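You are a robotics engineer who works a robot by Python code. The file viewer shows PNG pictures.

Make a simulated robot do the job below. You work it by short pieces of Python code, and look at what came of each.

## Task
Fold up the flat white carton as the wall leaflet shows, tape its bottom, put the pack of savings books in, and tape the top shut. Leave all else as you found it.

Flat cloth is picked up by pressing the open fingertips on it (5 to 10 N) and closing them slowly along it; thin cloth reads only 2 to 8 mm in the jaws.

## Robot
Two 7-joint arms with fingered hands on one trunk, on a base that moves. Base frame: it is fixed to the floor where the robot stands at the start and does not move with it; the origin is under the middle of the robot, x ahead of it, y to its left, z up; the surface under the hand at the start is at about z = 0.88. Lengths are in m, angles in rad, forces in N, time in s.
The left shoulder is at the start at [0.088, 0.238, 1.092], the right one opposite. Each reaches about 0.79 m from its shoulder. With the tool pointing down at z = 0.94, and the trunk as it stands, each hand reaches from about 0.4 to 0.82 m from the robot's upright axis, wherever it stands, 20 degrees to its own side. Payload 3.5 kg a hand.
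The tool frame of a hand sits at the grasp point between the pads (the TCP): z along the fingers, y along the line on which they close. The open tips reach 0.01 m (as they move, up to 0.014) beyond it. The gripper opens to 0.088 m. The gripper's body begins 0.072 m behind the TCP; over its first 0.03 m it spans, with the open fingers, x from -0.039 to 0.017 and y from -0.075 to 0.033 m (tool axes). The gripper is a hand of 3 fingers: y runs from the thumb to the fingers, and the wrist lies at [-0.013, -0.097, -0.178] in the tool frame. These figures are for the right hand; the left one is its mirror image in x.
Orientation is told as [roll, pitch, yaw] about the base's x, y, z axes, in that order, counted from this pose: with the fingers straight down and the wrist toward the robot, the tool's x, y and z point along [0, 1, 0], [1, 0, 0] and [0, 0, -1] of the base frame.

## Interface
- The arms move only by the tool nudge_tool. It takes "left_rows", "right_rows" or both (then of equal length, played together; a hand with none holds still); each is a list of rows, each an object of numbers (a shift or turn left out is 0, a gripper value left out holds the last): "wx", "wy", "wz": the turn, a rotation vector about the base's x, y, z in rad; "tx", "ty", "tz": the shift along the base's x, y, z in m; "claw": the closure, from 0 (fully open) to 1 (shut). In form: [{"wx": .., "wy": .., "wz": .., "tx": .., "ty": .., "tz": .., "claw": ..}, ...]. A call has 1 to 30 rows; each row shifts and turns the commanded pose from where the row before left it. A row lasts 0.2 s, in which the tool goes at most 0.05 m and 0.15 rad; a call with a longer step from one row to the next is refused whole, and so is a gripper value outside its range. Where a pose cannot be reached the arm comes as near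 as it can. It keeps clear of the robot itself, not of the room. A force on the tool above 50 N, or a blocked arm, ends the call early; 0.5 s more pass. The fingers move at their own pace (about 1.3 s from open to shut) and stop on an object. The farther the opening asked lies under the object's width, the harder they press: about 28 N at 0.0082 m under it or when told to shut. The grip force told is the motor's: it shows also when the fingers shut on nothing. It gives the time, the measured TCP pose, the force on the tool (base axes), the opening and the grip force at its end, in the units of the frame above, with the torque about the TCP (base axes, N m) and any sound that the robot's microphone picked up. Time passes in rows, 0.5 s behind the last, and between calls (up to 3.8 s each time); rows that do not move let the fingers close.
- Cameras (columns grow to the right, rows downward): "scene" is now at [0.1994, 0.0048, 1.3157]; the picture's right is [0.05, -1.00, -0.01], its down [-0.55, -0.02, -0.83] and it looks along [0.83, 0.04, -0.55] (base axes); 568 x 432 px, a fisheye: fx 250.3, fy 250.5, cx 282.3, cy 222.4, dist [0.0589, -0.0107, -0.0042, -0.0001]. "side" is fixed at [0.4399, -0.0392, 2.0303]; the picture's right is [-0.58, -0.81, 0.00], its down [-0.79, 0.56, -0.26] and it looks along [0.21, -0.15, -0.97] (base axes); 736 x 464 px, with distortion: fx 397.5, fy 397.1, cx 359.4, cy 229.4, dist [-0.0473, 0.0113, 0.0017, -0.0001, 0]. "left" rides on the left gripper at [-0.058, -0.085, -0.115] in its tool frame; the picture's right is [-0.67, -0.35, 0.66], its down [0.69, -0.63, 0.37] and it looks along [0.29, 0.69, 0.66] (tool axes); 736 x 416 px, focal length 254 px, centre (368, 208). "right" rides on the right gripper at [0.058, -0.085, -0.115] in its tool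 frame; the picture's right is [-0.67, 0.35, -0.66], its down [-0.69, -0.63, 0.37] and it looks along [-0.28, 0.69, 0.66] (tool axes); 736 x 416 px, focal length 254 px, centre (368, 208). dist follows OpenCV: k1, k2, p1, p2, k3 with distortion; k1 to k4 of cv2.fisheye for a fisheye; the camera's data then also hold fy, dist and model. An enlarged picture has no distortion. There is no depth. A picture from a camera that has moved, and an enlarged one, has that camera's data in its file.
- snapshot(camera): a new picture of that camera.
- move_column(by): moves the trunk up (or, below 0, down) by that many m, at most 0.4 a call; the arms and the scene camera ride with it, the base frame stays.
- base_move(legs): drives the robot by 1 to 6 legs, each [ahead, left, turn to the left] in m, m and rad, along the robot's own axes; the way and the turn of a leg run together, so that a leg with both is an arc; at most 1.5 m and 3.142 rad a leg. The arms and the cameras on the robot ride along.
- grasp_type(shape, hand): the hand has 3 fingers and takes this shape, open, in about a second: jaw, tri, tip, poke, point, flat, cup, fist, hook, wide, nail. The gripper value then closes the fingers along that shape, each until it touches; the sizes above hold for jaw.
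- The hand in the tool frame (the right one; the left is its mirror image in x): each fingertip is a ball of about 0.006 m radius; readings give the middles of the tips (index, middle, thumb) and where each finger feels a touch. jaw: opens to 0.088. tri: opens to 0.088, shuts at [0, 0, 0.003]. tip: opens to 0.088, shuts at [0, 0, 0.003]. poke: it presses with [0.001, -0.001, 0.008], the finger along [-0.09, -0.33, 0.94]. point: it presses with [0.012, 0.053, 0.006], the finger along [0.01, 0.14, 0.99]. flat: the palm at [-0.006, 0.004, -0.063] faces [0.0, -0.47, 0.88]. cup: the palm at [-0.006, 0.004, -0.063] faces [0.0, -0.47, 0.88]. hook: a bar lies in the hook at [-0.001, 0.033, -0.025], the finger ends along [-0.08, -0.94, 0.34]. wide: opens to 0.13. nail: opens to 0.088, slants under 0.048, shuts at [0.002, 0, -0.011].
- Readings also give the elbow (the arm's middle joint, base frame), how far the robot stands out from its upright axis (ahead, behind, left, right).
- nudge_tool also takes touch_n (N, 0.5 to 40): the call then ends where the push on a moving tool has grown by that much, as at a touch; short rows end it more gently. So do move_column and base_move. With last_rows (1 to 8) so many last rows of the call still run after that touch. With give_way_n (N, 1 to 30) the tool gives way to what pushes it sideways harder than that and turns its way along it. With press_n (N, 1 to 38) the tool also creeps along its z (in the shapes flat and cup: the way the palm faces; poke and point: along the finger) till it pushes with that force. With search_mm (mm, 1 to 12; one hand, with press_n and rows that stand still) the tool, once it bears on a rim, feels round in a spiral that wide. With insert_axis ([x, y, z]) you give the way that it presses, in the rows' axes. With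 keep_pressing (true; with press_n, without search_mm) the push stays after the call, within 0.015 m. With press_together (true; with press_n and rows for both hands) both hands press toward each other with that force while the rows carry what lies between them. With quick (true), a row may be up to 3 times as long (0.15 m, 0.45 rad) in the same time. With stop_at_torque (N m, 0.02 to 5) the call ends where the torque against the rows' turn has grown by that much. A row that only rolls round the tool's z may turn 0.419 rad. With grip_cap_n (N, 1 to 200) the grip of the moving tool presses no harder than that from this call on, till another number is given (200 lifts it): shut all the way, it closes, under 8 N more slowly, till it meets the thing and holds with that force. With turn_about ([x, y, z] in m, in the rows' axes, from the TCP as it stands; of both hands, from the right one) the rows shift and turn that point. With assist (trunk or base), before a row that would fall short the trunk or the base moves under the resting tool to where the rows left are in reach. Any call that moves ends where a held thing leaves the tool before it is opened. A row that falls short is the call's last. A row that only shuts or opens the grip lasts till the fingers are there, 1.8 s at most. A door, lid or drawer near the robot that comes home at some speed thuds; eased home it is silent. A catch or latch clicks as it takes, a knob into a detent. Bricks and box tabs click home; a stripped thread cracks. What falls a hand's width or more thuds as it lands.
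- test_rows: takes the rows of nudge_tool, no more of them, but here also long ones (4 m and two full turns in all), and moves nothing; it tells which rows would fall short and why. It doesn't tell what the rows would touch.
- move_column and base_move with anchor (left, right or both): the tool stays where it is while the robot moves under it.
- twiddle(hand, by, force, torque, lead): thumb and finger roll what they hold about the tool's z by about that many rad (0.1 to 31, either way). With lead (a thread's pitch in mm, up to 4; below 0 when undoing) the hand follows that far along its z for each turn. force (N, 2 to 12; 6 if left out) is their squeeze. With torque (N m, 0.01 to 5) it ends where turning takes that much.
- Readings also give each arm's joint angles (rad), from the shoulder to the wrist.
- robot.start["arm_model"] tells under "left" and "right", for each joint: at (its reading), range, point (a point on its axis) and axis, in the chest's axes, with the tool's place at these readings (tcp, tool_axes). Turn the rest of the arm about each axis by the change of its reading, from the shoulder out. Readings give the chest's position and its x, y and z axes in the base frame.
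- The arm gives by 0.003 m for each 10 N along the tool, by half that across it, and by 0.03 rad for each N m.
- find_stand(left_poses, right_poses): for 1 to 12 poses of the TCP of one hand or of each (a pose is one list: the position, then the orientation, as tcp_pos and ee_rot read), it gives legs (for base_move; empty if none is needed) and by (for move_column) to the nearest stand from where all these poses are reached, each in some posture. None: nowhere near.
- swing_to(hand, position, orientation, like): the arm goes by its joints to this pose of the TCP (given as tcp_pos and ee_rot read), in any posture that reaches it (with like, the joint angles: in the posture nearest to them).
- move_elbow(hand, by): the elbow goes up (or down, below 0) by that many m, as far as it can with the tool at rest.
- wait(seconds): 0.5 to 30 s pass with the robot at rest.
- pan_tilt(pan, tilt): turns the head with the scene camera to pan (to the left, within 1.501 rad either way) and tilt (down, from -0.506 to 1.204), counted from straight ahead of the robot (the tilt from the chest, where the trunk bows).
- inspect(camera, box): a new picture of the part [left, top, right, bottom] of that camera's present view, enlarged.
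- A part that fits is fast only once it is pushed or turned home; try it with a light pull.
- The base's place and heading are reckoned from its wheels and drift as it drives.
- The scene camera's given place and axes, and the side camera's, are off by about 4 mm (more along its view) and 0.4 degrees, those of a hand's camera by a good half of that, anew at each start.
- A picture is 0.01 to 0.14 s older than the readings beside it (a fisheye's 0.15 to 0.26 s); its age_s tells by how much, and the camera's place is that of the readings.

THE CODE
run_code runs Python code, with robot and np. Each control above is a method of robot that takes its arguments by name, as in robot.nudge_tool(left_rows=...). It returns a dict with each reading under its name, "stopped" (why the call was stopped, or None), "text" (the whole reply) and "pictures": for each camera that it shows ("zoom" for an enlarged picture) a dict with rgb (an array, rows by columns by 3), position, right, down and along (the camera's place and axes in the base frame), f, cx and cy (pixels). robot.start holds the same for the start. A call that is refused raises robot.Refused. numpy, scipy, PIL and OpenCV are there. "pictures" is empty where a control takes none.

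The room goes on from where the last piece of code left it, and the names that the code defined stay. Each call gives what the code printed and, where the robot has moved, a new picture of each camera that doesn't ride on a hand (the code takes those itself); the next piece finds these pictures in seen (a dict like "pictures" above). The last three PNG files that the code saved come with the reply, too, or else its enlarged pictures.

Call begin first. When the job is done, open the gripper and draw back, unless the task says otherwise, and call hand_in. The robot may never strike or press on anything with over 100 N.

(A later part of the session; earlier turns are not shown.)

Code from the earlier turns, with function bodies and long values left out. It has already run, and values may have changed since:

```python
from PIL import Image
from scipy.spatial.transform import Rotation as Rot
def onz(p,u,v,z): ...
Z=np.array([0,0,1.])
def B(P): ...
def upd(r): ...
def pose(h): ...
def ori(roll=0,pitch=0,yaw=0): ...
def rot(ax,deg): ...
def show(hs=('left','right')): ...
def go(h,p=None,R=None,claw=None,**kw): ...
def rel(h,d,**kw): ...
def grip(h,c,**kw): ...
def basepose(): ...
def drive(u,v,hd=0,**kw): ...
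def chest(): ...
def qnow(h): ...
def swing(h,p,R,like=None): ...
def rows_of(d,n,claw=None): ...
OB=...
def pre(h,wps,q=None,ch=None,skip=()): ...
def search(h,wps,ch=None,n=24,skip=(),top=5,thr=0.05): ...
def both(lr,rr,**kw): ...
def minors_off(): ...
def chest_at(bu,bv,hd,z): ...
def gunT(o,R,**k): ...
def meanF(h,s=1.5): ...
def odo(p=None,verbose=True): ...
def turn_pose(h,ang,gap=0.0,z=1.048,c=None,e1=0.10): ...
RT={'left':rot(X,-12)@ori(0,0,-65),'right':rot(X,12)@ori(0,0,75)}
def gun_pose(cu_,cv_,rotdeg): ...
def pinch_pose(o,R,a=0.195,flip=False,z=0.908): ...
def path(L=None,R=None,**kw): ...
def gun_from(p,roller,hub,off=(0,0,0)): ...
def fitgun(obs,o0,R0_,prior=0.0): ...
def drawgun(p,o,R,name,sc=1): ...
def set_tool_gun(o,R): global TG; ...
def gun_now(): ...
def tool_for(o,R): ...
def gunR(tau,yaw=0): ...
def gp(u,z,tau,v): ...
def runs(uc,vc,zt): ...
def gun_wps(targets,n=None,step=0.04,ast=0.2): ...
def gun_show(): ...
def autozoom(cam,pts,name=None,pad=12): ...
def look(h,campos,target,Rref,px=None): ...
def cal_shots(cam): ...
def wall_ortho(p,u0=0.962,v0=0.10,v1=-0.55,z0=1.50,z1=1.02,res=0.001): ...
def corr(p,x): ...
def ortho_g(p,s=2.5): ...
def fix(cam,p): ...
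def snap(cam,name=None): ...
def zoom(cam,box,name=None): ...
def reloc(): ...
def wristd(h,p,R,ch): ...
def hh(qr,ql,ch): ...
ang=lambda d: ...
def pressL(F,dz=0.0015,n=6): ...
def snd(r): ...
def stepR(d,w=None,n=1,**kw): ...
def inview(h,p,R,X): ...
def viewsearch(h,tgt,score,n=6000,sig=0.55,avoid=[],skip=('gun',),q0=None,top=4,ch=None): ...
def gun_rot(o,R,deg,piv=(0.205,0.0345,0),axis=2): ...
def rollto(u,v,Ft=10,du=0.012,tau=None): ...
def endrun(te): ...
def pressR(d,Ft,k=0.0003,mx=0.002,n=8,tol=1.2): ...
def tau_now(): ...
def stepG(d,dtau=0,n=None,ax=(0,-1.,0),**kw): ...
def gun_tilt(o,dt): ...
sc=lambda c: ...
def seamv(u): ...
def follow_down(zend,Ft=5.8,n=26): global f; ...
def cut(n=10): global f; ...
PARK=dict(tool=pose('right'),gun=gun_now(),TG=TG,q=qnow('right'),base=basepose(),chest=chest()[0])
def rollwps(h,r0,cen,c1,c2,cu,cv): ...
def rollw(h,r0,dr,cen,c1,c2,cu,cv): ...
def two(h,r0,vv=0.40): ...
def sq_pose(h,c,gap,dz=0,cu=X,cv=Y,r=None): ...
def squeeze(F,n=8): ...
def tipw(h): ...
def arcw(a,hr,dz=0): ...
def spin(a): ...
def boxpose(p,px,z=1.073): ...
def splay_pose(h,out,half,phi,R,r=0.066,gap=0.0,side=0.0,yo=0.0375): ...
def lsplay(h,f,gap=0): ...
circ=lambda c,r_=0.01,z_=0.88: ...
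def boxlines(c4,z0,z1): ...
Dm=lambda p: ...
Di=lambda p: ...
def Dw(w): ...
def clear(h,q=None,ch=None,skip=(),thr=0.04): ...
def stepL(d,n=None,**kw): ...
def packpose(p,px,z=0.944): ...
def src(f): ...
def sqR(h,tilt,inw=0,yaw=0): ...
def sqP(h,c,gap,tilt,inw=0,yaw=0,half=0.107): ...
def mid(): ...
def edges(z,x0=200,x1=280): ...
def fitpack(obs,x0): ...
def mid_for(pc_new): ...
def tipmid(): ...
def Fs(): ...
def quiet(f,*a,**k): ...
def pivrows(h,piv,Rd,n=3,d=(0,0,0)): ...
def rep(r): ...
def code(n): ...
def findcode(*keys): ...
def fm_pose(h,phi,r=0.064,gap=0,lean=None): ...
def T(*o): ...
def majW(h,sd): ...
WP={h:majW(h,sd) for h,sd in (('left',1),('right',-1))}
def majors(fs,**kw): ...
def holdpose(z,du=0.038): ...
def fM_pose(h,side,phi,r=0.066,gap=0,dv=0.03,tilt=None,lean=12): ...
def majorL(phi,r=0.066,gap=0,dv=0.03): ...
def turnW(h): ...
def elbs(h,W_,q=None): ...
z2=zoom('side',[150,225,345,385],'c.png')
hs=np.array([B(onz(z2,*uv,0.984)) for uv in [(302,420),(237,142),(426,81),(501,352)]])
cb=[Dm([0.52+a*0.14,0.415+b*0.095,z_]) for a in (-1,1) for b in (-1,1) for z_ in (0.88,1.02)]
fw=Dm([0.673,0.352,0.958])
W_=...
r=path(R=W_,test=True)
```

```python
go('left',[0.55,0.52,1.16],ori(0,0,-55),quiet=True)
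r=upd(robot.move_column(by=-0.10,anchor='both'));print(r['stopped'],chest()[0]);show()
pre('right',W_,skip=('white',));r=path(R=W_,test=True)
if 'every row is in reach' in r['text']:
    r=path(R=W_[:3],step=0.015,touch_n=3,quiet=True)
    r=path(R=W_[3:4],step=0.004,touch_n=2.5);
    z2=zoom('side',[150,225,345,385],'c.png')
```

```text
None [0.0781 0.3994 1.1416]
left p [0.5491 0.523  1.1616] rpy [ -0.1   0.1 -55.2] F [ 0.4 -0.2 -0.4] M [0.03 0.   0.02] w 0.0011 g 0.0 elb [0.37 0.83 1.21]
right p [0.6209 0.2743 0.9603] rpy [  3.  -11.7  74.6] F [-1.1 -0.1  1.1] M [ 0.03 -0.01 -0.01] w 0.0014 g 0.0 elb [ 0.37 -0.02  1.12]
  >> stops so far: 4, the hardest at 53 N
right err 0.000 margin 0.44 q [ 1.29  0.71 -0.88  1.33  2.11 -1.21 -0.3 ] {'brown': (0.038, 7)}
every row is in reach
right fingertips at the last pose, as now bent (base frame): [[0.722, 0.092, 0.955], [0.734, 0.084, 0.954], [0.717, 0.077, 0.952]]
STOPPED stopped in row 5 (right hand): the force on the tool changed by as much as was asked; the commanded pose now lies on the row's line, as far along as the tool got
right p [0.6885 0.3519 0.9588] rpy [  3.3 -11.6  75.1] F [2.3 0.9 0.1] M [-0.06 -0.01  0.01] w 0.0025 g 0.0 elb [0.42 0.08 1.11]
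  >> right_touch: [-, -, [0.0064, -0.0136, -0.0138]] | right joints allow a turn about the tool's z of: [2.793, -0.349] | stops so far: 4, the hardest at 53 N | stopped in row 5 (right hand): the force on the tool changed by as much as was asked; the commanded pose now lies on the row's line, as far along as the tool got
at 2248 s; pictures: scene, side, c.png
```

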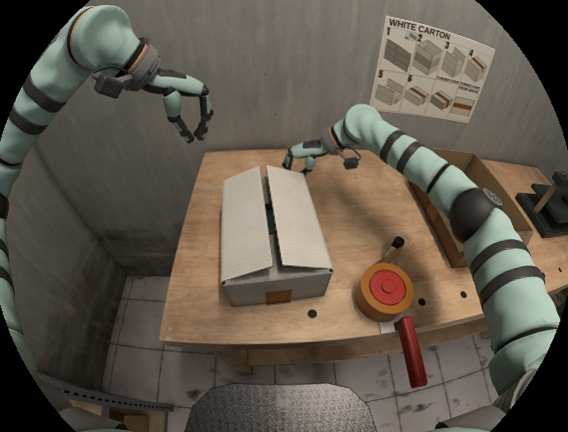

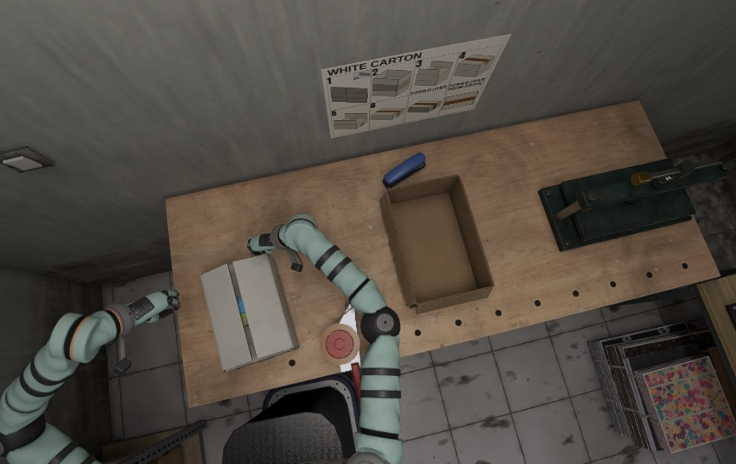

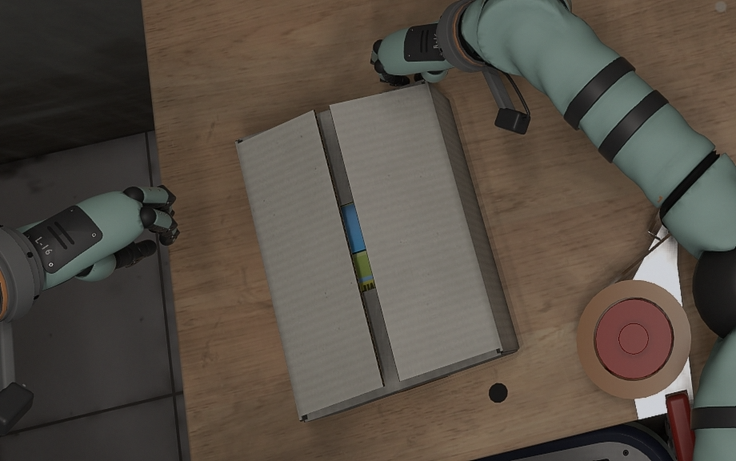

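```python
path(R=[(pose('right')[0]+[0.004,0.0,0],None),(pose('right')[0]+[0.002,0.016,0],None)],quiet=True)
r=rel('right',[-0.028,0,0],step=0.004,touch_n=12)
z2=zoom('side',[150,225,345,385],'c.png')
```

```text
right p [0.6623 0.3672 0.9573] rpy [  3.3 -11.6  75.1] F [ 4.8 -0.2  0.5] M [0.01 0.1  0.09] w 0.0018 g 0.1 elb [0.41 0.06 1.11]
  >> right_touch: [-, -, [0.0067, -0.021, -0.0247]] | right joints allow a turn about the tool's z of: [2.967, -0.698] | stops so far: 4, the hardest at 53 N
at 2251 s; pictures: scene, side, c.png
```

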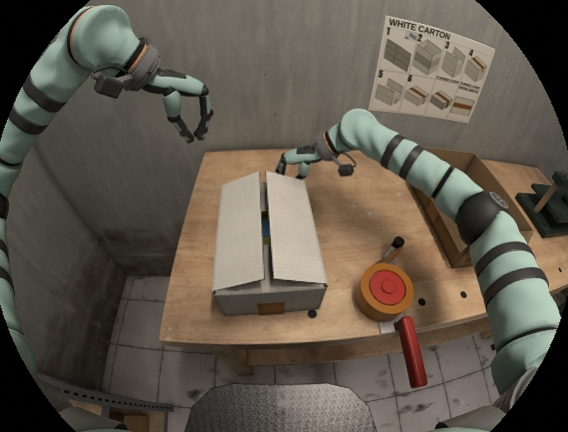

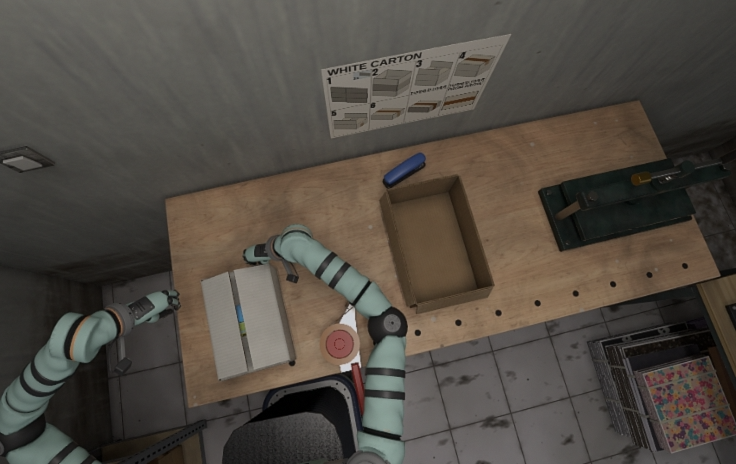

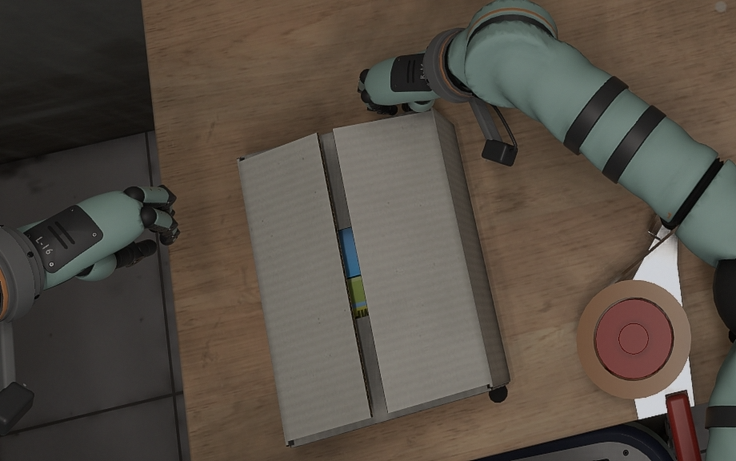

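```python
hs=np.array([Di(B(onz(z2,*uv,0.984))) for uv in [(288,446),(239,158),(433,108),(490,387)]]);print(hs,hs.mean(0),ang(hs[1]-hs[0]),ang(hs[2]-hs[3]))
r=rel('right',[-0.016,-0.002,0],step=0.004,touch_n=12)
r=rel('right',[0.015,0,0],step=0.005,quiet=True)
z2=zoom('side',[150,235,345,395],'c.png')
zc=autozoom('scene',cb,'a.png',pad=15)
```

```text
[[0.3835 0.502  0.984 ]
 [0.6448 0.5171 0.984 ]
 [0.6541 0.3328 0.984 ]
 [0.3954 0.3209 0.984 ]] [0.5194 0.4182 0.984 ] 3.3090037629892555 2.6428963439751634
right p [0.6457 0.3651 0.9573] rpy [  3.3 -11.6  75.1] F [ 2.9 -0.7  1.2] M [-0.03  0.07  0.1 ] w 0.0022 g 0.1 elb [0.41 0.05 1.11]
  >> right_touch: [-, -, [0.0075, -0.0207, -0.0248]] | right joints allow a turn about the tool's z of: [2.967, -0.873] | stops so far: 4, the hardest at 53 N
at 2254 s; pictures: scene, side, c.png, a.png
```

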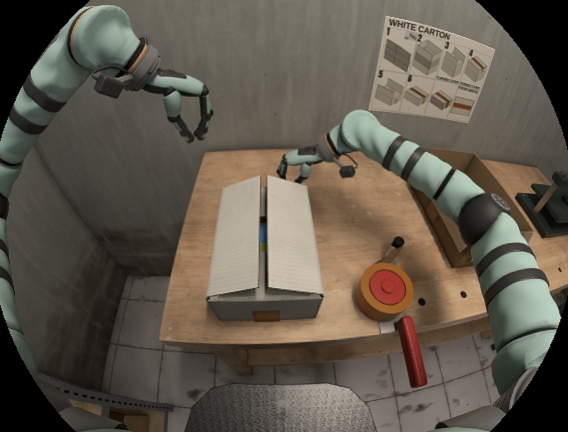

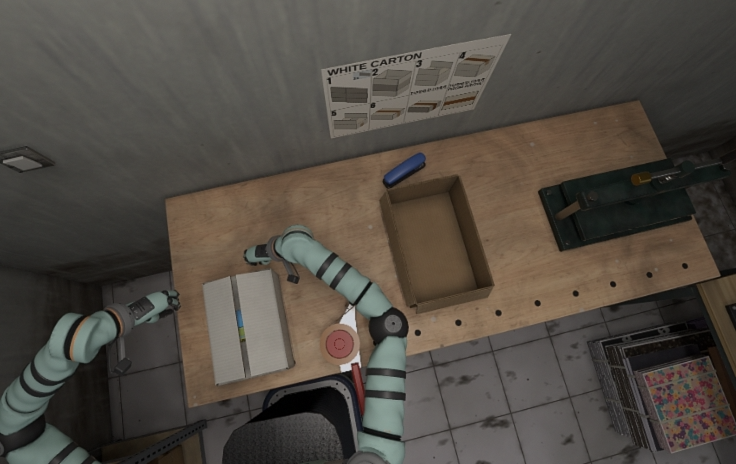

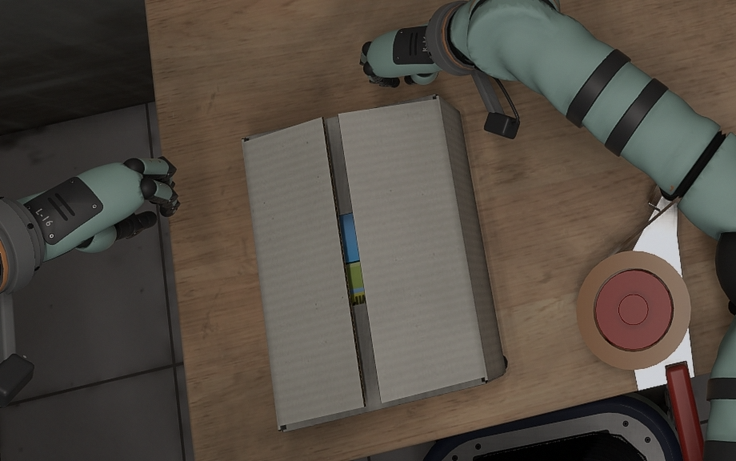

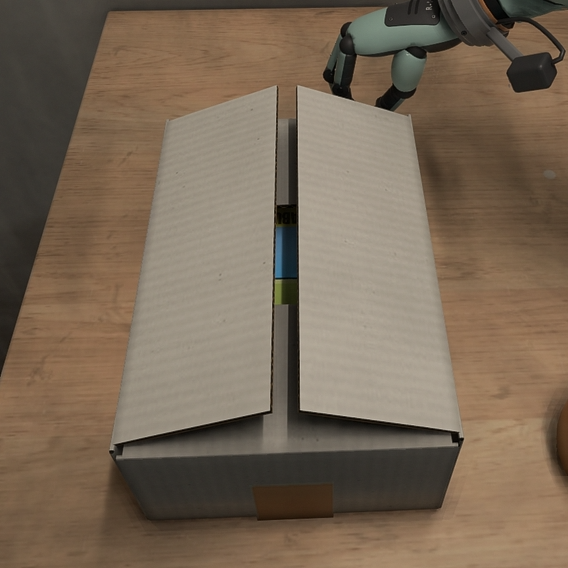

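```python
hs=np.array([Di(B(onz(z2,*uv,0.984))) for uv in [(279,431),(243,139),(438,95),(485,381)]]);print(hs,hs.mean(0),ang(hs[1]-hs[0]),ang(hs[2]-hs[3]))
hc=np.array([Di(B(onz(zc,*uv,0.984))) for uv in [(110,452),(165,120),(411,113),(464,438)]]);print(hc,hc.mean(0),ang(hc[1]-hc[0]),ang(hc[2]-hc[3]))
OB['white']=([0.37,0.325,0.88],[0.64,0.515,1.02])
path(R=[(pose('right')[0]+[0.0,-0.03,0.11],None),(Dm([0.56,0.24,1.13]),ori(0,0,60))],quiet=True)
go('left',[0.55,0.50,1.18],ori(0,0,-45),quiet=True)
r=drive(-0.02,0.31,basepose()[2]);r=drive(-0.125,0.307,basepose()[2])
r=upd(robot.move_column(by=0.022));print(chest()[0])
upd(robot.pan_tilt(pan=-0.2,tilt=0.55));reloc();show()
s=snap('side');so=PARK['side']
# old reckoning -> present reckoning through the fixed side camera
def camR(p): return np.stack([B(p['right']),B(p['down']),B(p['along'])],1)
s_full=fix('side',robot.inspect(camera='side',box=[300,280,400,420])['pictures']['zoom'])
print(B(so['position']),B(s['position']))
print({k:(np.round(so[k],4),np.round(s[k],4)) for k in ('right','along')})
```

```text
[[0.3736 0.5113 0.984 ]
 [0.6349 0.5147 0.984 ]
 [0.6382 0.3305 0.984 ]
 [0.3771 0.3284 0.984 ]] [0.5059 0.4212 0.984 ] 0.7526867611114737 0.4754651420362636
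[[0.3735 0.5097 0.984 ]
 [0.6318 0.5154 0.984 ]
 [0.6368 0.3294 0.984 ]
 [0.3769 0.3254 0.984 ]] [0.5047 0.42   0.984 ] 1.277425380120095 0.8903896434305952
base [-0.0178  0.3064 -0.025 ] None
base [-0.1243  0.3089 -0.016 ] None
[-0.115   0.3099  1.1678]
reloc [2, 3, 4, 5] shift at work place [-0.0067 -0.0004] deg 0.02 max res 1.1 mm
left p [0.3645 0.4119 1.201 ] rpy [ -0.4  -0.1 -44.8] F [-0.5 -0.2  0.7] M [-0.01 -0.    0.01] w 0.0011 g 0.2 elb [0.19 0.71 1.24]
right p [0.3666 0.1507 1.1521] rpy [ 0.2 -0.1 60. ] F [-0.1  0.2  0.4] M [-0.02  0.   -0.01] w 0.0031 g 0.1 elb [ 0.14 -0.14  1.24]
  >> stops so far: 4, the hardest at 53 N
[0.4216 0.1343 2.034 ] [0.4151 0.1342 2.034 ]
{'right': (array([-0.5669, -0.8238,  0.0005]), array([-0.564 , -0.8258,  0.0005])), 'along': (array([ 0.2112, -0.146 , -0.9665]), array([ 0.2117, -0.1452, -0.9665]))}
at 2264 s; pictures: scene, side, 1745_zoom.png
```

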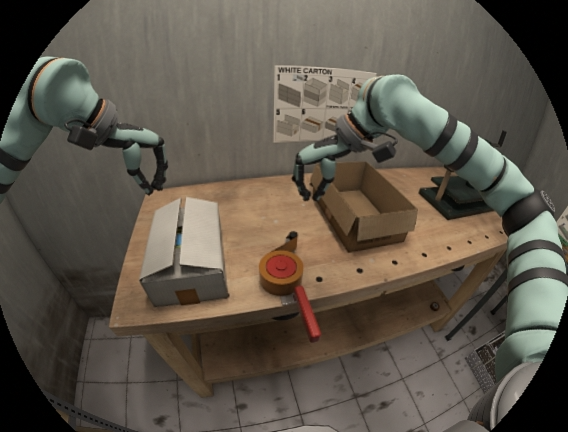

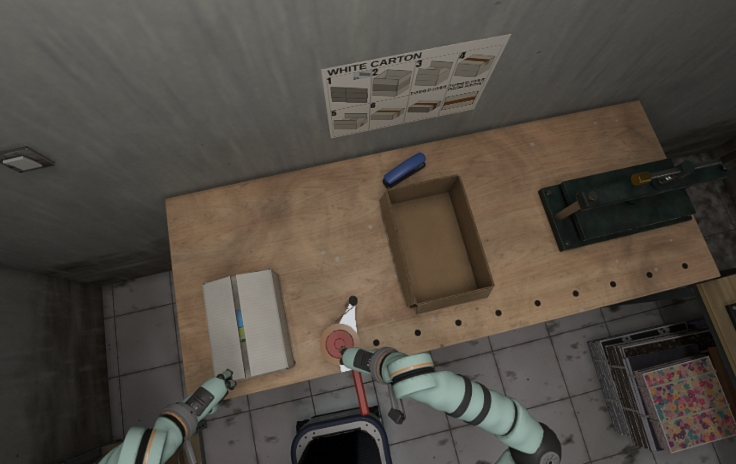

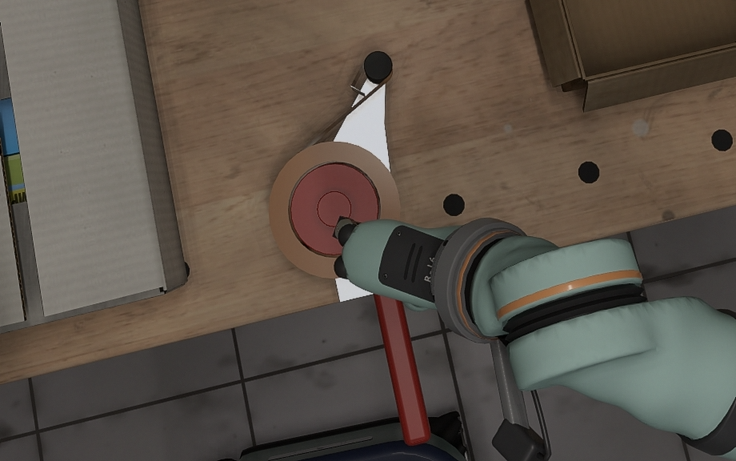

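```python
Rd=camR(s)@camR(so).T if False else rot(Z,0.2)
def o2n(p): return Rd@(np.array(p)-B(so['position']))+B(s['position'])
pT,RT_=o2n(PARK['tool'][0]),Rd@PARK['tool'][1];oP,RP=o2n(PARK['gun'][0]),Rd@PARK['gun'][1];print(pT,oP)
grip('right',0.0)
dirn=np.array([0,-0.41,0.9])
swing('right',pT+dirn*0.11+[0,0,0.13],RT_,[1.9,1.0,-2.0,1.6,-0.3,1.0,0.6])
W_=[(pT+dirn*0.11,RT_),(pT+dirn*0.02,RT_)]
pre('right',W_+[(pT,RT_)],skip=('gun','handle','nose'))
r=path(R=W_[:1],step=0.02,quiet=True)
r=path(R=W_[1:],step=0.006,touch_n=2.5);print(qnow('right'))
pr=snap('right','b.png');Image.fromarray(PARK['pic']['rgb']).save('c.png')
zs2=autozoom('scene',np.vstack(gunT(oP,RP)),'x.png',pad=20);drawgun(zs2,oP,RP,'a.png')
```

```text
[0.293  0.1853 0.8611] [0.5063 0.1294 0.9065]
right p [0.3666 0.1508 1.1521] rpy [ 0.2 -0.1 60. ] F [-0.4 -0.2 -0.1] M [-0.01 -0.01 -0.03] w 0.0818 g 0.0 elb [ 0.14 -0.14  1.24]
  >> left_mean force: [0.08, 0.03, 0.02] | right_mean force: [-0.02, -0.09, 0.06] | right joints allow a turn about the tool's z of: [2.618, -0.873] | stops so far: 4, the hardest at 53 N
right p [0.2926 0.1405 1.0907] rpy [  0.9 -26.4 110. ] F [ 0.  -0.5  0. ] M [-0.03  0.02 -0.05] w 0.0818 g 0.2 elb [ 0.12 -0.15  1.27]
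  >> stops so far: 4, the hardest at 53 N
  q [ 1.76  1.33 -1.69  1.69 -0.56  1.46  1.06] None
right err 0.000 margin 0.83 q [ 1.31  0.96 -1.68  1.45 -0.59  1.18  0.85] {'brown': (0.019, 0), 'bench': (0.012, 5)}
right p [0.2946 0.1749 0.88  ] rpy [  1.1 -26.3 110. ] F [ 0.5  0.9 -0.2] M [ 0.03 -0.01  0.01] w 0.0818 g 0.0 elb [ 0.17 -0.11  1.16]
  >> right joints allow a turn about the tool's z of: [3.84, -6.283] | stops so far: 4, the hardest at 53 N
[ 1.384  1.016 -1.74   1.503 -0.531  1.187  0.826]
at 2280 s; pictures: scene, side, c.png, x.png, a.png
```

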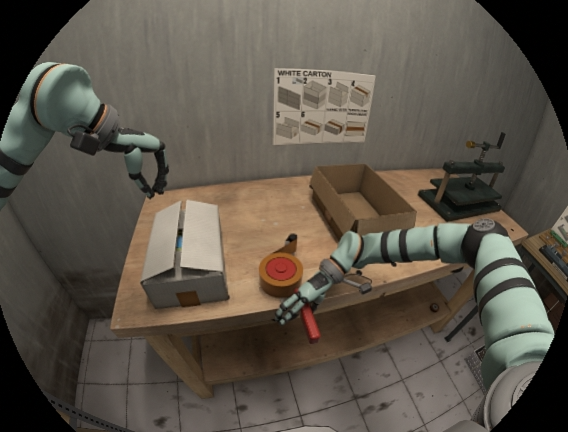

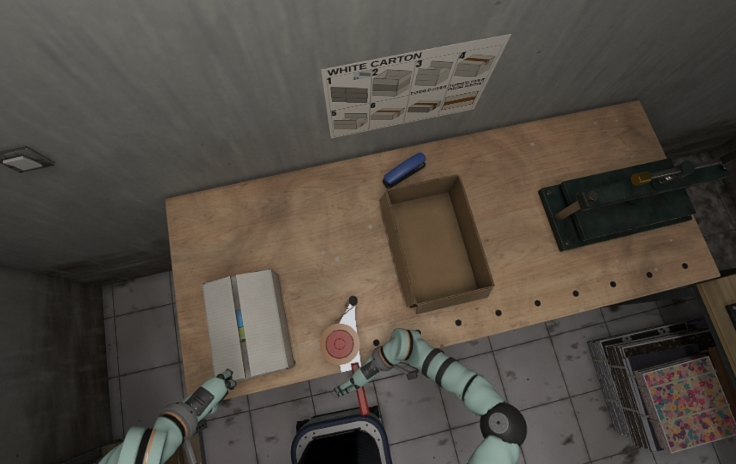

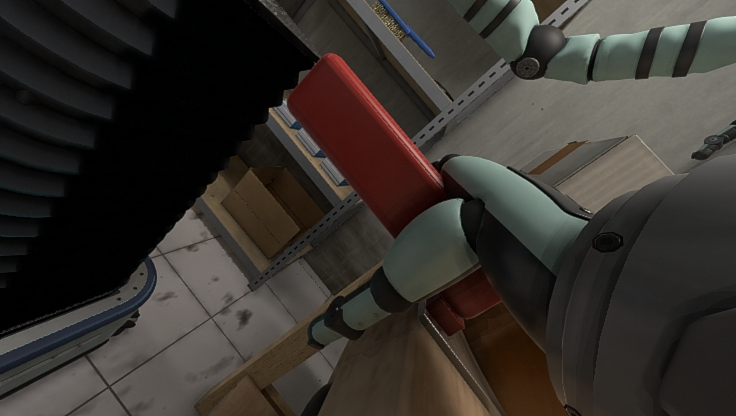

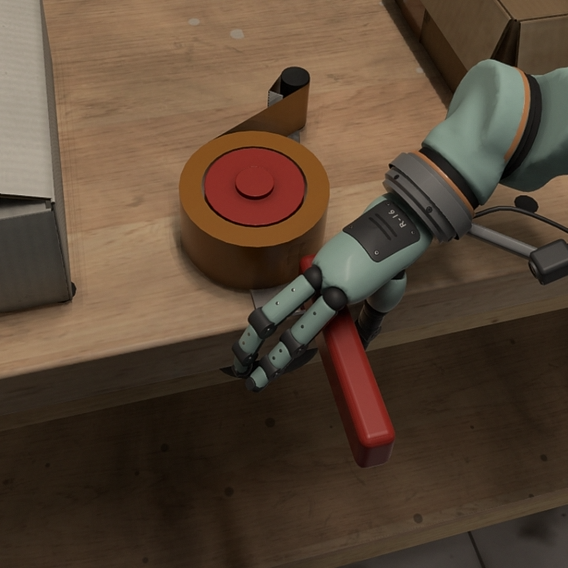

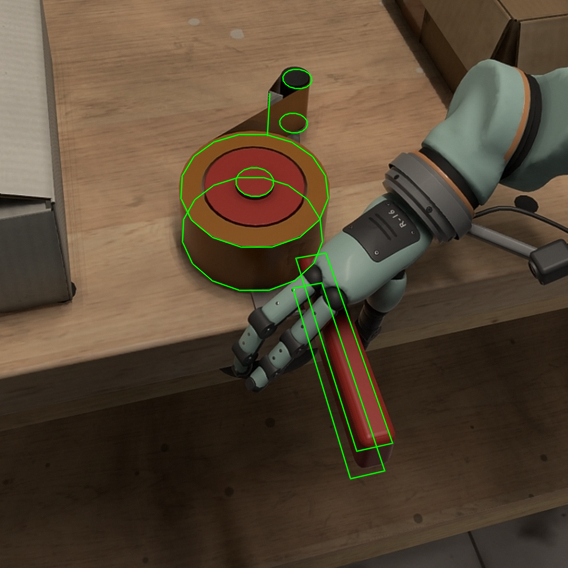

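```python
r=path(R=[(pT+dirn*0.006,RT_)],step=0.003,touch_n=2.0,quiet=True)
r=path(R=[(pT+[0,0,0.0],RT_)],step=0.001,touch_n=1.8)
print(pT,meanF('right',0.6))
pr=snap('right');Image.fromarray(np.vstack([pr['rgb'],PARK['pic']['rgb']])).save('b.png')
```

```text
STOPPED stopped in row 4 (right hand): the force on the tool changed by as much as was asked; the commanded pose now lies on the row's line, as far along as the tool got
right p [0.293  0.1834 0.865 ] rpy [  0.7 -25.9 110.3] F [0.  0.8 0.8] M [-0.03 -0.01  0.02] w 0.0818 g 0.2 elb [ 0.17 -0.11  1.15]
  >> right joints allow a turn about the tool's z of: [3.84, -6.283] | stops so far: 4, the hardest at 53 N | stopped in row 4 (right hand): the force on the tool changed by as much as was asked; the commanded pose now lies on the row's line, as far along as the tool got
[0.293  0.1853 0.8611] [-0.0462 -0.2029  1.06  ]
at 2286 s; pictures: scene, side, b.png
```

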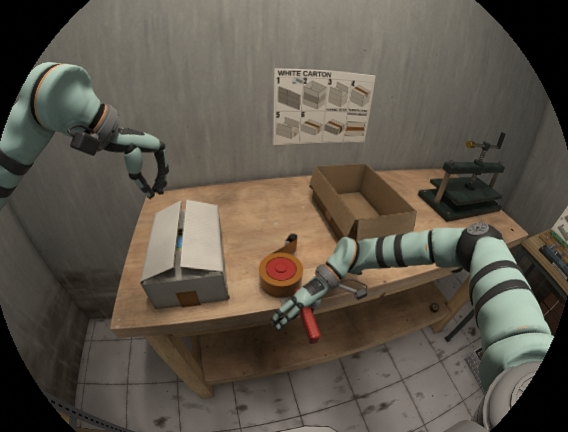

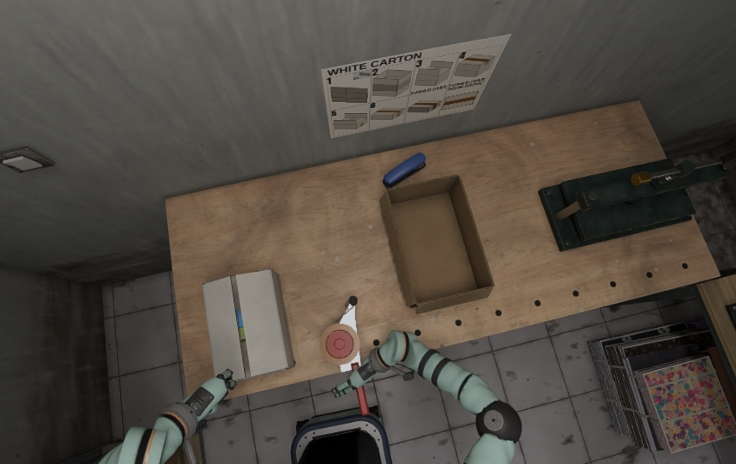

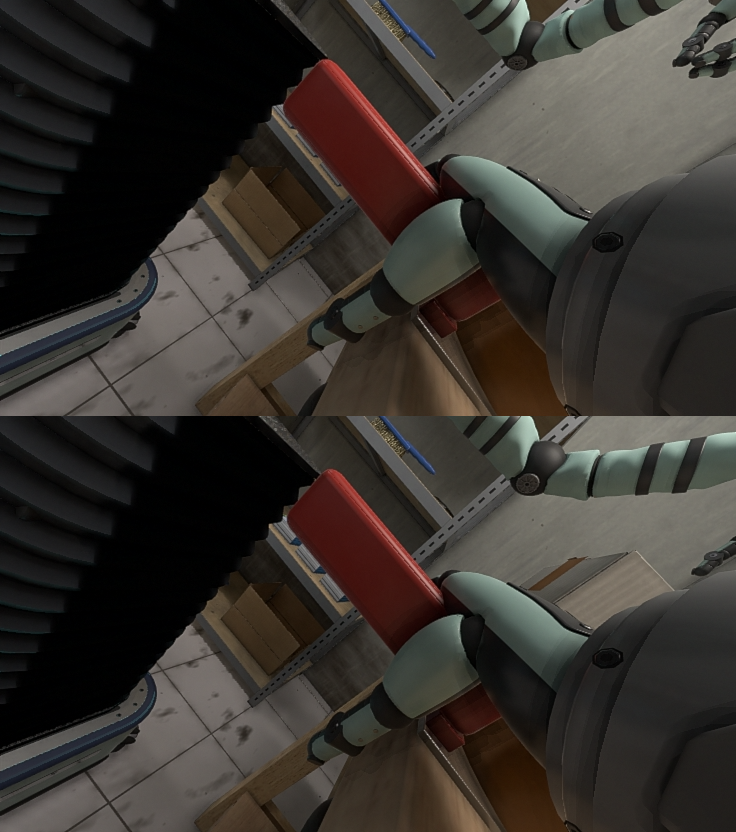

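```python
r=upd(robot.grasp_type(shape='fist',hand='right'));show(['right']);print(r['right_fingertips'])
r=upd(robot.wait(seconds=1));r=grip('right',1.0);print(r['right_fingertips'])
TG=PARK['TG']
p0=pose('right')[0]
r=path(R=[(p0+[0,0,0.02],None),(p0+[0,0.0,0.10],None)],step=0.008)
r=upd(robot.wait(seconds=1.5));show(['right']);print(r['right_fingertips'],meanF('right'))
o,R=gun_now();pts=np.vstack(gunT(o,R))
zs2=autozoom('scene',pts,None,pad=20);drawgun(zs2,o,R,'a.png')
zd=autozoom('side',pts,None,pad=14);drawgun(zd,o,R,'b.png');print(o)
pr=snap('right','c.png')
```

```text
right p [0.2939 0.1834 0.8635] rpy [  1.4 -26.3 110.1] F [ 0.5 -0.8 -4.6] M [ 0.21  0.46 -0.03] w 0.0003 g 0.1 elb [ 0.17 -0.11  1.15]
  >> right_touch: [[0.0049, -0.0049, -0.0356], [-0.0059, -0.0075, -0.0375], [0.0203, -0.0118, -0.0369]] | stops so far: 4, the hardest at 53 N
[[0.0049, -0.0067, -0.0338], [-0.008, -0.007, -0.0338], [0.0236, 0.0088, -0.0114]]
right p [0.2929 0.1842 0.8637] rpy [  1.4 -26.5 109.9] F [0.1 0.7 0.6] M [ 0.12  0.45 -0.02] w 0.0003 g 0.0 elb [ 0.17 -0.11  1.15]
  >> left_mean force: [-0.1, -0.04, -0.01] | right_mean force: [0.06, -0.07, 0.0] | right_touch: [[0.0043, -0.0088, -0.0378], [-0.0078, -0.0102, -0.039], [0.011, -0.0178, -0.0422]] | right joints allow a turn about the tool's z of: [3.84, -6.283] | stops so far: 4, the hardest at 53 N
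[[0.004, -0.0099, -0.0359], [-0.0083, -0.0102, -0.037], [0.0198, 0.0112, -0.0154]]
right p [0.2922 0.1831 0.965 ] rpy [  0.9 -26.2 110.1] F [ 1.2 -0.1 -4.6] M [0.1  0.47 0.01] w 0.0003 g 0.0 elb [ 0.16 -0.13  1.21]
  >> right_touch: [[0.0036, -0.0095, -0.0377], [-0.0083, -0.01, -0.0392], [0.0112, -0.0172, -0.0427]] | right joints allow a turn about the tool's z of: [3.84, -6.283] | stops so far: 4, the hardest at 53 N
right p [0.2923 0.1831 0.9651] rpy [  0.9 -26.2 110.1] F [-0.6  0.8 -3.3] M [0.14 0.47 0.01] w 0.0003 g 0.0 elb [ 0.16 -0.13  1.21]
  >> left_mean force: [0.13, 0.06, 0.07] | right_mean force: [0.26, -0.15, -4.15] | right_touch: [[0.0042, -0.0105, -0.0381], [-0.0079, -0.0097, -0.0387], [0.0109, -0.0194, -0.0413]] | stops so far: 4, the hardest at 53 N
[[0.0044, -0.0105, -0.0356], [-0.0083, -0.0102, -0.037], [0.0198, 0.0112, -0.0154]] [-0.0174  0.0685 -4.1   ]
[0.5056 0.1271 1.0105]
at 2303 s; pictures: scene, side, a.png, b.png, c.png
```

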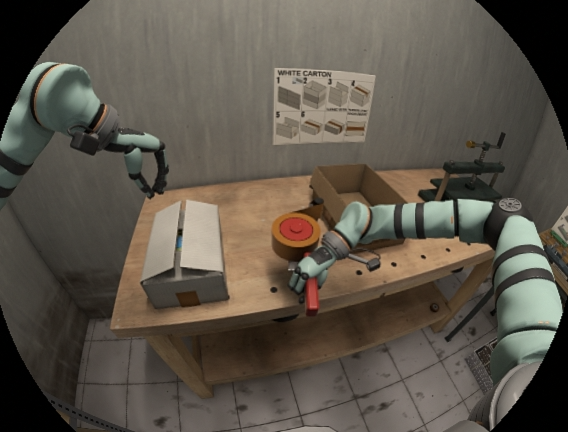

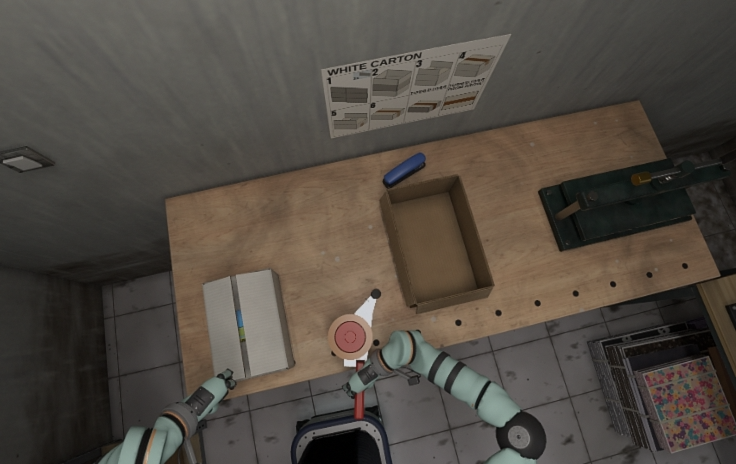

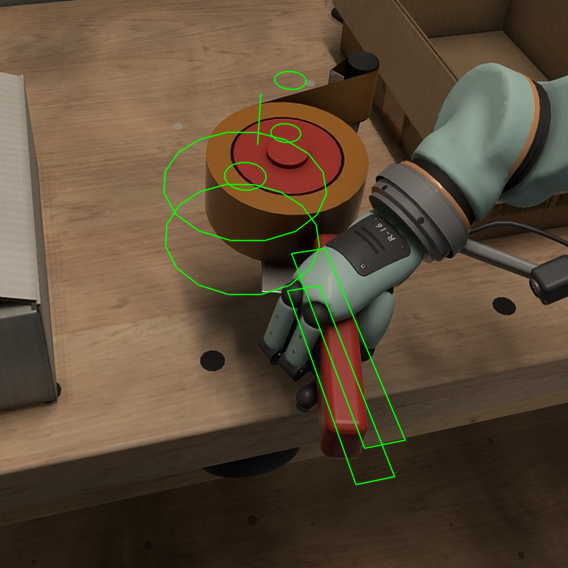

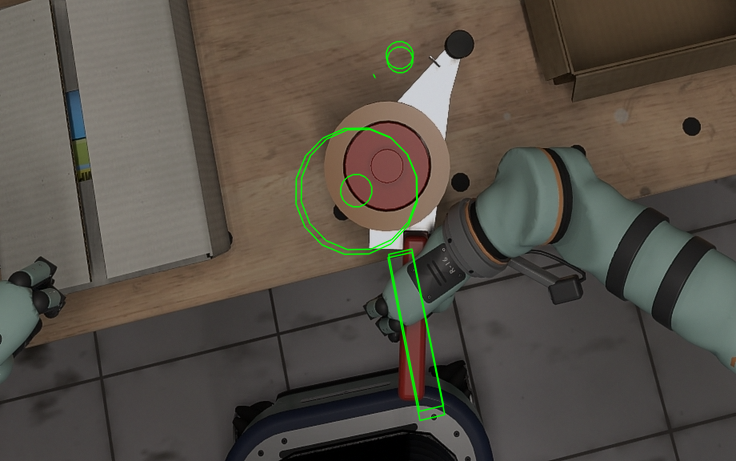

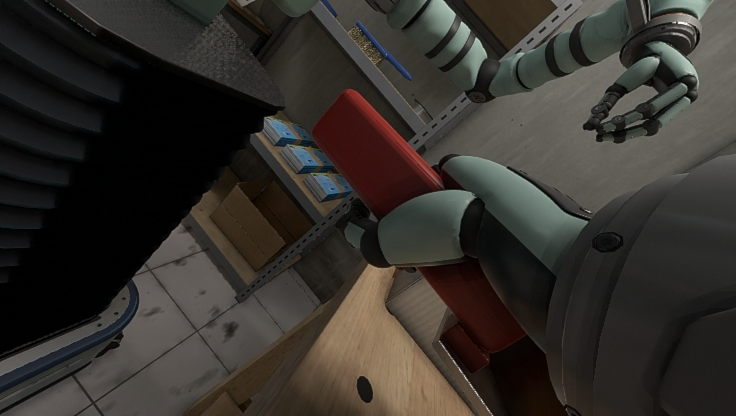

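```python
obs=[(zd,'hub',(387,165)),(zd,'roller_top',(459,44)),(zd,'hend_top',(411,397)),(zd,'plate_trail',(369,247)),(zs2,'hub',(287,151)),(zs2,'roller_top',(362,62)),(zs2,'hend_top',(343,428)),(zs2,'plate_trail',(262,291))]
o3,R3=fitgun(obs,o,R);print(o3,R3.round(3));TGold=TG;set_tool_gun(o3,R3)
drawgun(zs2,o3,R3,'a.png');drawgun(zd,o3,R3,'b.png')
print('tool in gun',-TG[1].T@TG[0],'old',-TGold[1].T@TGold[0],np.degrees(Rot.from_matrix(TGold[1].T@TG[1]).as_rotvec()).round(1))
for k in ('gun','handle','nose'): OB.pop(k,None)
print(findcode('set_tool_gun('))
```

```text
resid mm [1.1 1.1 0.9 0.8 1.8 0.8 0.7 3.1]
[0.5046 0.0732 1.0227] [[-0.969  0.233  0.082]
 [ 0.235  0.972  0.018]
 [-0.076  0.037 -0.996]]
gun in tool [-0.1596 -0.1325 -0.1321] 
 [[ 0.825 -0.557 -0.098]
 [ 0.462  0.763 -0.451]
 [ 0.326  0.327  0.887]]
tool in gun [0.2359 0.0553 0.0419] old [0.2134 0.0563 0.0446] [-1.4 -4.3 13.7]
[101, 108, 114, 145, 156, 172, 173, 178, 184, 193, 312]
at 2303 s; pictures: a.png, b.png
```

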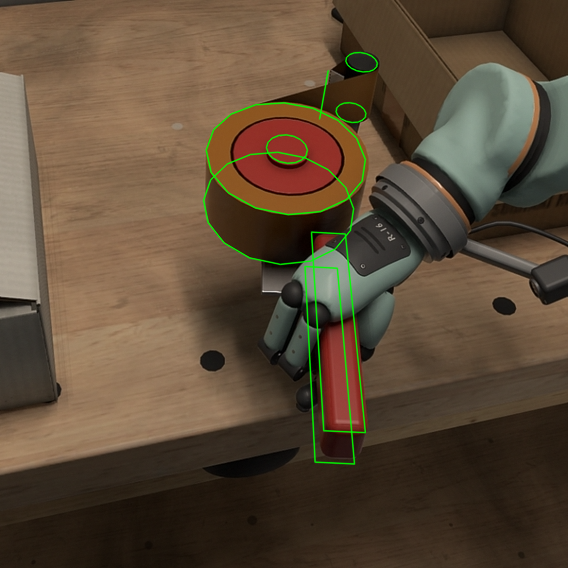

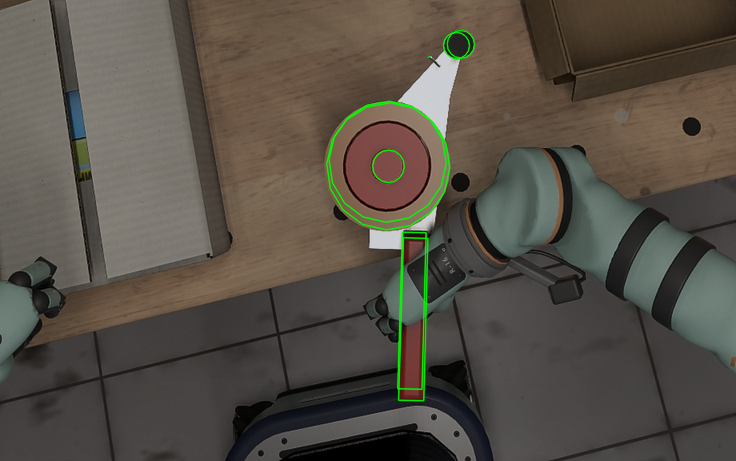

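```python
uf,un,vs_=0.629,0.367,0.42
farW=lambda:[gp(uf+0.04,1.08,-20,vs_),gp(uf+0.03,0.99,-58,vs_),gp(uf+0.025,0.935,-58,vs_),gp(uf+0.005,0.935,-58,vs_),gp(uf+0.0,0.99,-66,vs_),gp(uf,1.005,-30,vs_),gp(uf-0.01,1.0,-5,vs_),gp(0.55,1.0,-3,vs_)]
q0=qnow('right')
for st in ((0.08,0.46),(0.08,0.52),(0.06,0.48)):
  for cz in (1.16,1.10):
    ch=chest_at(st[0],st[1],0,cz);print(st,cz);search('right',farW(),ch,skip=('white',),top=2,n=16)
```

```text
(0.08, 0.46) 1.16
right err 0.004 m 0.06 [ 1.86  0.74 -1.6   1.25  2.49  0.63  0.61] elb [0.44 0.15 1.25] -> [ 1.99  0.88 -1.97  2.02  1.99  1.66  0.21] {}
right err 0.004 m 0.16 [ 1.26  0.17 -0.1   1.22  0.49 -0.49  1.73] elb [0.43 0.25 1.06] -> [ 0.71  0.07 -0.25  1.99  0.15 -0.46  1.76] {'bench': (-0.008, 7)}
(0.08, 0.46) 1.1
right err 0.000 m 0.22 [ 2.03  0.82 -1.57  1.31 -0.11 -0.59 -2.41] elb [0.44 0.14 1.22] -> [ 2.    1.03 -1.68  2.12 -0.14 -1.44 -2.23] {}
right err 0.000 m 0.04 [ 2.11  0.82 -1.71  1.31  2.68  0.62  0.57] elb [0.44 0.15 1.24] -> [ 2.26  0.97 -1.99  2.11  2.16  1.59  0.23] {}
(0.08, 0.52) 1.16
right err 0.000 m 0.42 [ 1.69  0.87 -1.36  1.32 -0.43 -0.49 -2.37] elb [0.43 0.16 1.22] -> [ 1.67  1.13 -1.64  2.09 -0.45 -1.35 -2.16] {}
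right err 0.000 m 0.23 [ 1.82  0.88 -1.58  1.32  2.38  0.57  0.73] elb [0.42 0.17 1.25] -> [ 1.9   1.09 -1.92  2.09  1.91  1.51  0.29] {}
(0.08, 0.52) 1.1
right err 0.000 m 0.33 [ 1.97  0.97 -1.52  1.38 -0.22 -0.5  -2.4 ] elb [0.43 0.16 1.21] -> [ 1.94  1.23 -1.67  2.19 -0.28 -1.31 -2.2 ] {}
right err 0.000 m 0.12 [ 2.08  0.97 -1.71  1.38  2.57  0.54  0.69] elb [0.42 0.17 1.23] -> [ 2.18  1.19 -1.97  2.18  2.08  1.44  0.31] {}
(0.06, 0.48) 1.16
right err 0.031 m 0.16 [ 1.31  0.25 -0.16  1.12  0.6  -0.4   1.68] elb [0.42 0.25 1.08] -> [ 1.53  0.29 -1.04  0.4   1.75 -0.34  1.55] {}
right err 0.031 m 0.16 [ 1.73  0.72 -1.37  1.14 -0.46 -0.47 -2.36] elb [0.42 0.17 1.22] -> [ 1.54  0.29 -1.09  0.37 -1.45  0.33 -1.83] {}
(0.06, 0.48) 1.1
right err 0.000 m 0.27 [ 2.    0.82 -1.54  1.22 -0.22 -0.49 -2.38] elb [0.43 0.16 1.21] -> [ 1.98  1.08 -1.69  2.07 -0.22 -1.35 -2.2 ] {}
right err 0.000 m 0.06 [ 2.08  0.81 -1.7   1.22  2.6   0.52  0.69] elb [0.42 0.17 1.23] -> [ 2.22  1.03 -1.99  2.06  2.14  1.49  0.31] {}
at 2303 s; pictures: none, as the robot has not moved
```

```python
o,R=gun_now()
w=gun_wps([(o+[0,0.02,0.07],R),([0.44,0.22,1.09],gunR(0))],step=0.02,ast=0.1)
q=pre('right',w)
for st,cz in (((0.08,0.47),1.15),((0.08,0.47),1.12),((0.08,0.50),1.15)):
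    ch=chest_at(st[0],st[1],0,cz);print(st,cz,end=' ');pre('right',[gp(0.66,1.12,-10,0.40)]+farW(),q,ch,skip=('white',))
r=path(R=w[::3]+w[-1:],test=True,step=0.06,ast=0.3)
print([ (x[0]).round(2) for x in w[::5]])
```

```text
right err 0.000 margin 0.58 q [ 1.03  0.18 -0.06  1.62  0.67 -0.35  1.33] {}
(0.08, 0.47) 1.15 right err 0.000 margin 0.37 q [ 0.72  0.03 -0.18  2.02  0.32 -0.51  1.59] {'bench': (-0.019, 7)}
(0.08, 0.47) 1.12 right err 0.000 margin 0.41 q [ 0.82  0.01 -0.14  2.07  0.34 -0.65  1.63] {'bench': (-0.04, 7)}
(0.08, 0.5) 1.15 right err 0.000 margin 0.46 q [ 0.7   0.09 -0.12  2.06  0.45 -0.53  1.53] {'bench': (-0.021, 7)}
every row is in reach
right fingertips at the last pose, as now bent (base frame): [[0.527, 0.037, 1.313], [0.533, 0.035, 1.302], [0.544, 0.04, 1.343]]
[array([0.29, 0.19, 0.98]), array([0.29, 0.24, 1.07]), array([0.32, 0.31, 1.18]), array([0.39, 0.32, 1.27]), array([0.46, 0.29, 1.32])]
at 2303 s; pictures: scene, side
```

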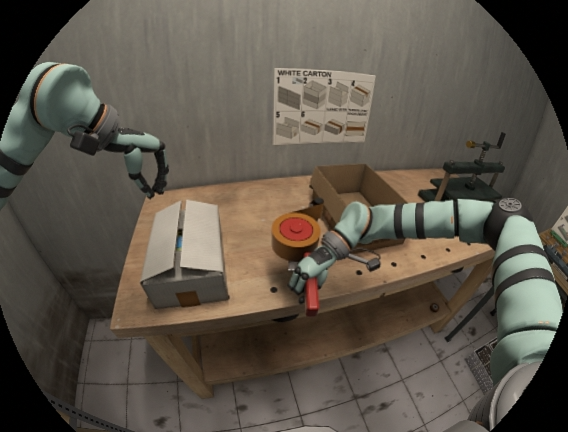

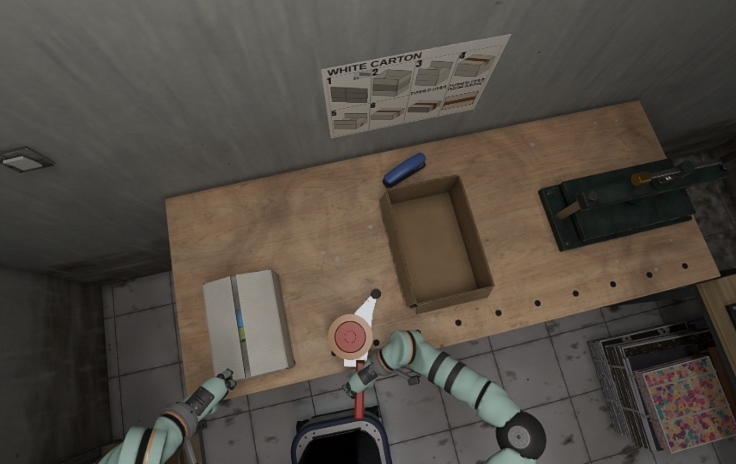

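```python
wl=[(np.array([0.43,0.58,1.15]),ori(0,0,-45))];pre('left',wl);path(L=wl,quiet=True)
r=path(R=w,step=0.02,ast=0.08);print(qnow('right').round(2));gun_show()
r=upd(robot.move_elbow(hand='right',by=0.15));show(['right']);print(qnow('right').round(2),r['stopped'])
q=qnow('right')
for st,cz in (((0.08,0.47),1.15),((0.08,0.50),1.15)):
    ch=chest_at(st[0],st[1],0,cz);print(st,cz,end=' ');pre('right',[gp(0.66,1.12,-10,0.40)]+farW(),q,ch,skip=('white',))
```

```text
left err 0.000 margin 0.09 q [ 1.28  1.24 -0.6   1.52 -1.96  1.69  2.44] {}
right p [0.4958 0.2622 1.3266] rpy [111.2 -28.  -30.9] F [-0.1  0.9 -4. ] M [0.2  0.02 0.03] w 0.0003 g 0.0 elb [0.18 0.08 1.01]
  >> right_touch: [[0.0043, -0.0119, -0.0393], [-0.0085, -0.013, -0.0403], [0.0109, -0.0179, -0.0422]] | right joints allow a turn about the tool's z of: [1.745, -2.094] | stops so far: 4, the hardest at 53 N
[ 1.02  0.12 -0.    1.64  0.74 -0.41  1.22]
gun roller [0.4409 0.2188 1.0909] tau 0.2 c [ 0.008  1.    -0.008]
right p [0.494  0.2603 1.3264] rpy [111.3 -28.  -30.6] F [ 0.5 -0.2 -3.4] M [ 0.18  0.04 -0.05] w 0.0003 g 0.1 elb [ 0.2  -0.04  1.07]
  >> right_touch: [[0.0051, -0.012, -0.0388], [-0.0082, -0.0119, -0.0395], [0.0115, -0.0177, -0.0422]] | right hand out of reach, approached as far as the arm can: row 1 | stops so far: 4, the hardest at 53 N
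[ 1.14  0.6  -0.51  1.65 -0.47 -0.37  2.95] None
(0.08, 0.47) 1.15 right err 0.000 margin 0.21 q [ 0.77  0.23 -0.31  2.02 -0.02 -0.51  2.1 ] {'bench': (-0.004, 7)}
(0.08, 0.5) 1.15 right err 0.000 margin 0.21 q [ 0.75  0.32 -0.28  2.06  0.04 -0.49  2.11] {'bench': (-0.002, 7)}
at 2318 s; pictures: scene, side
```

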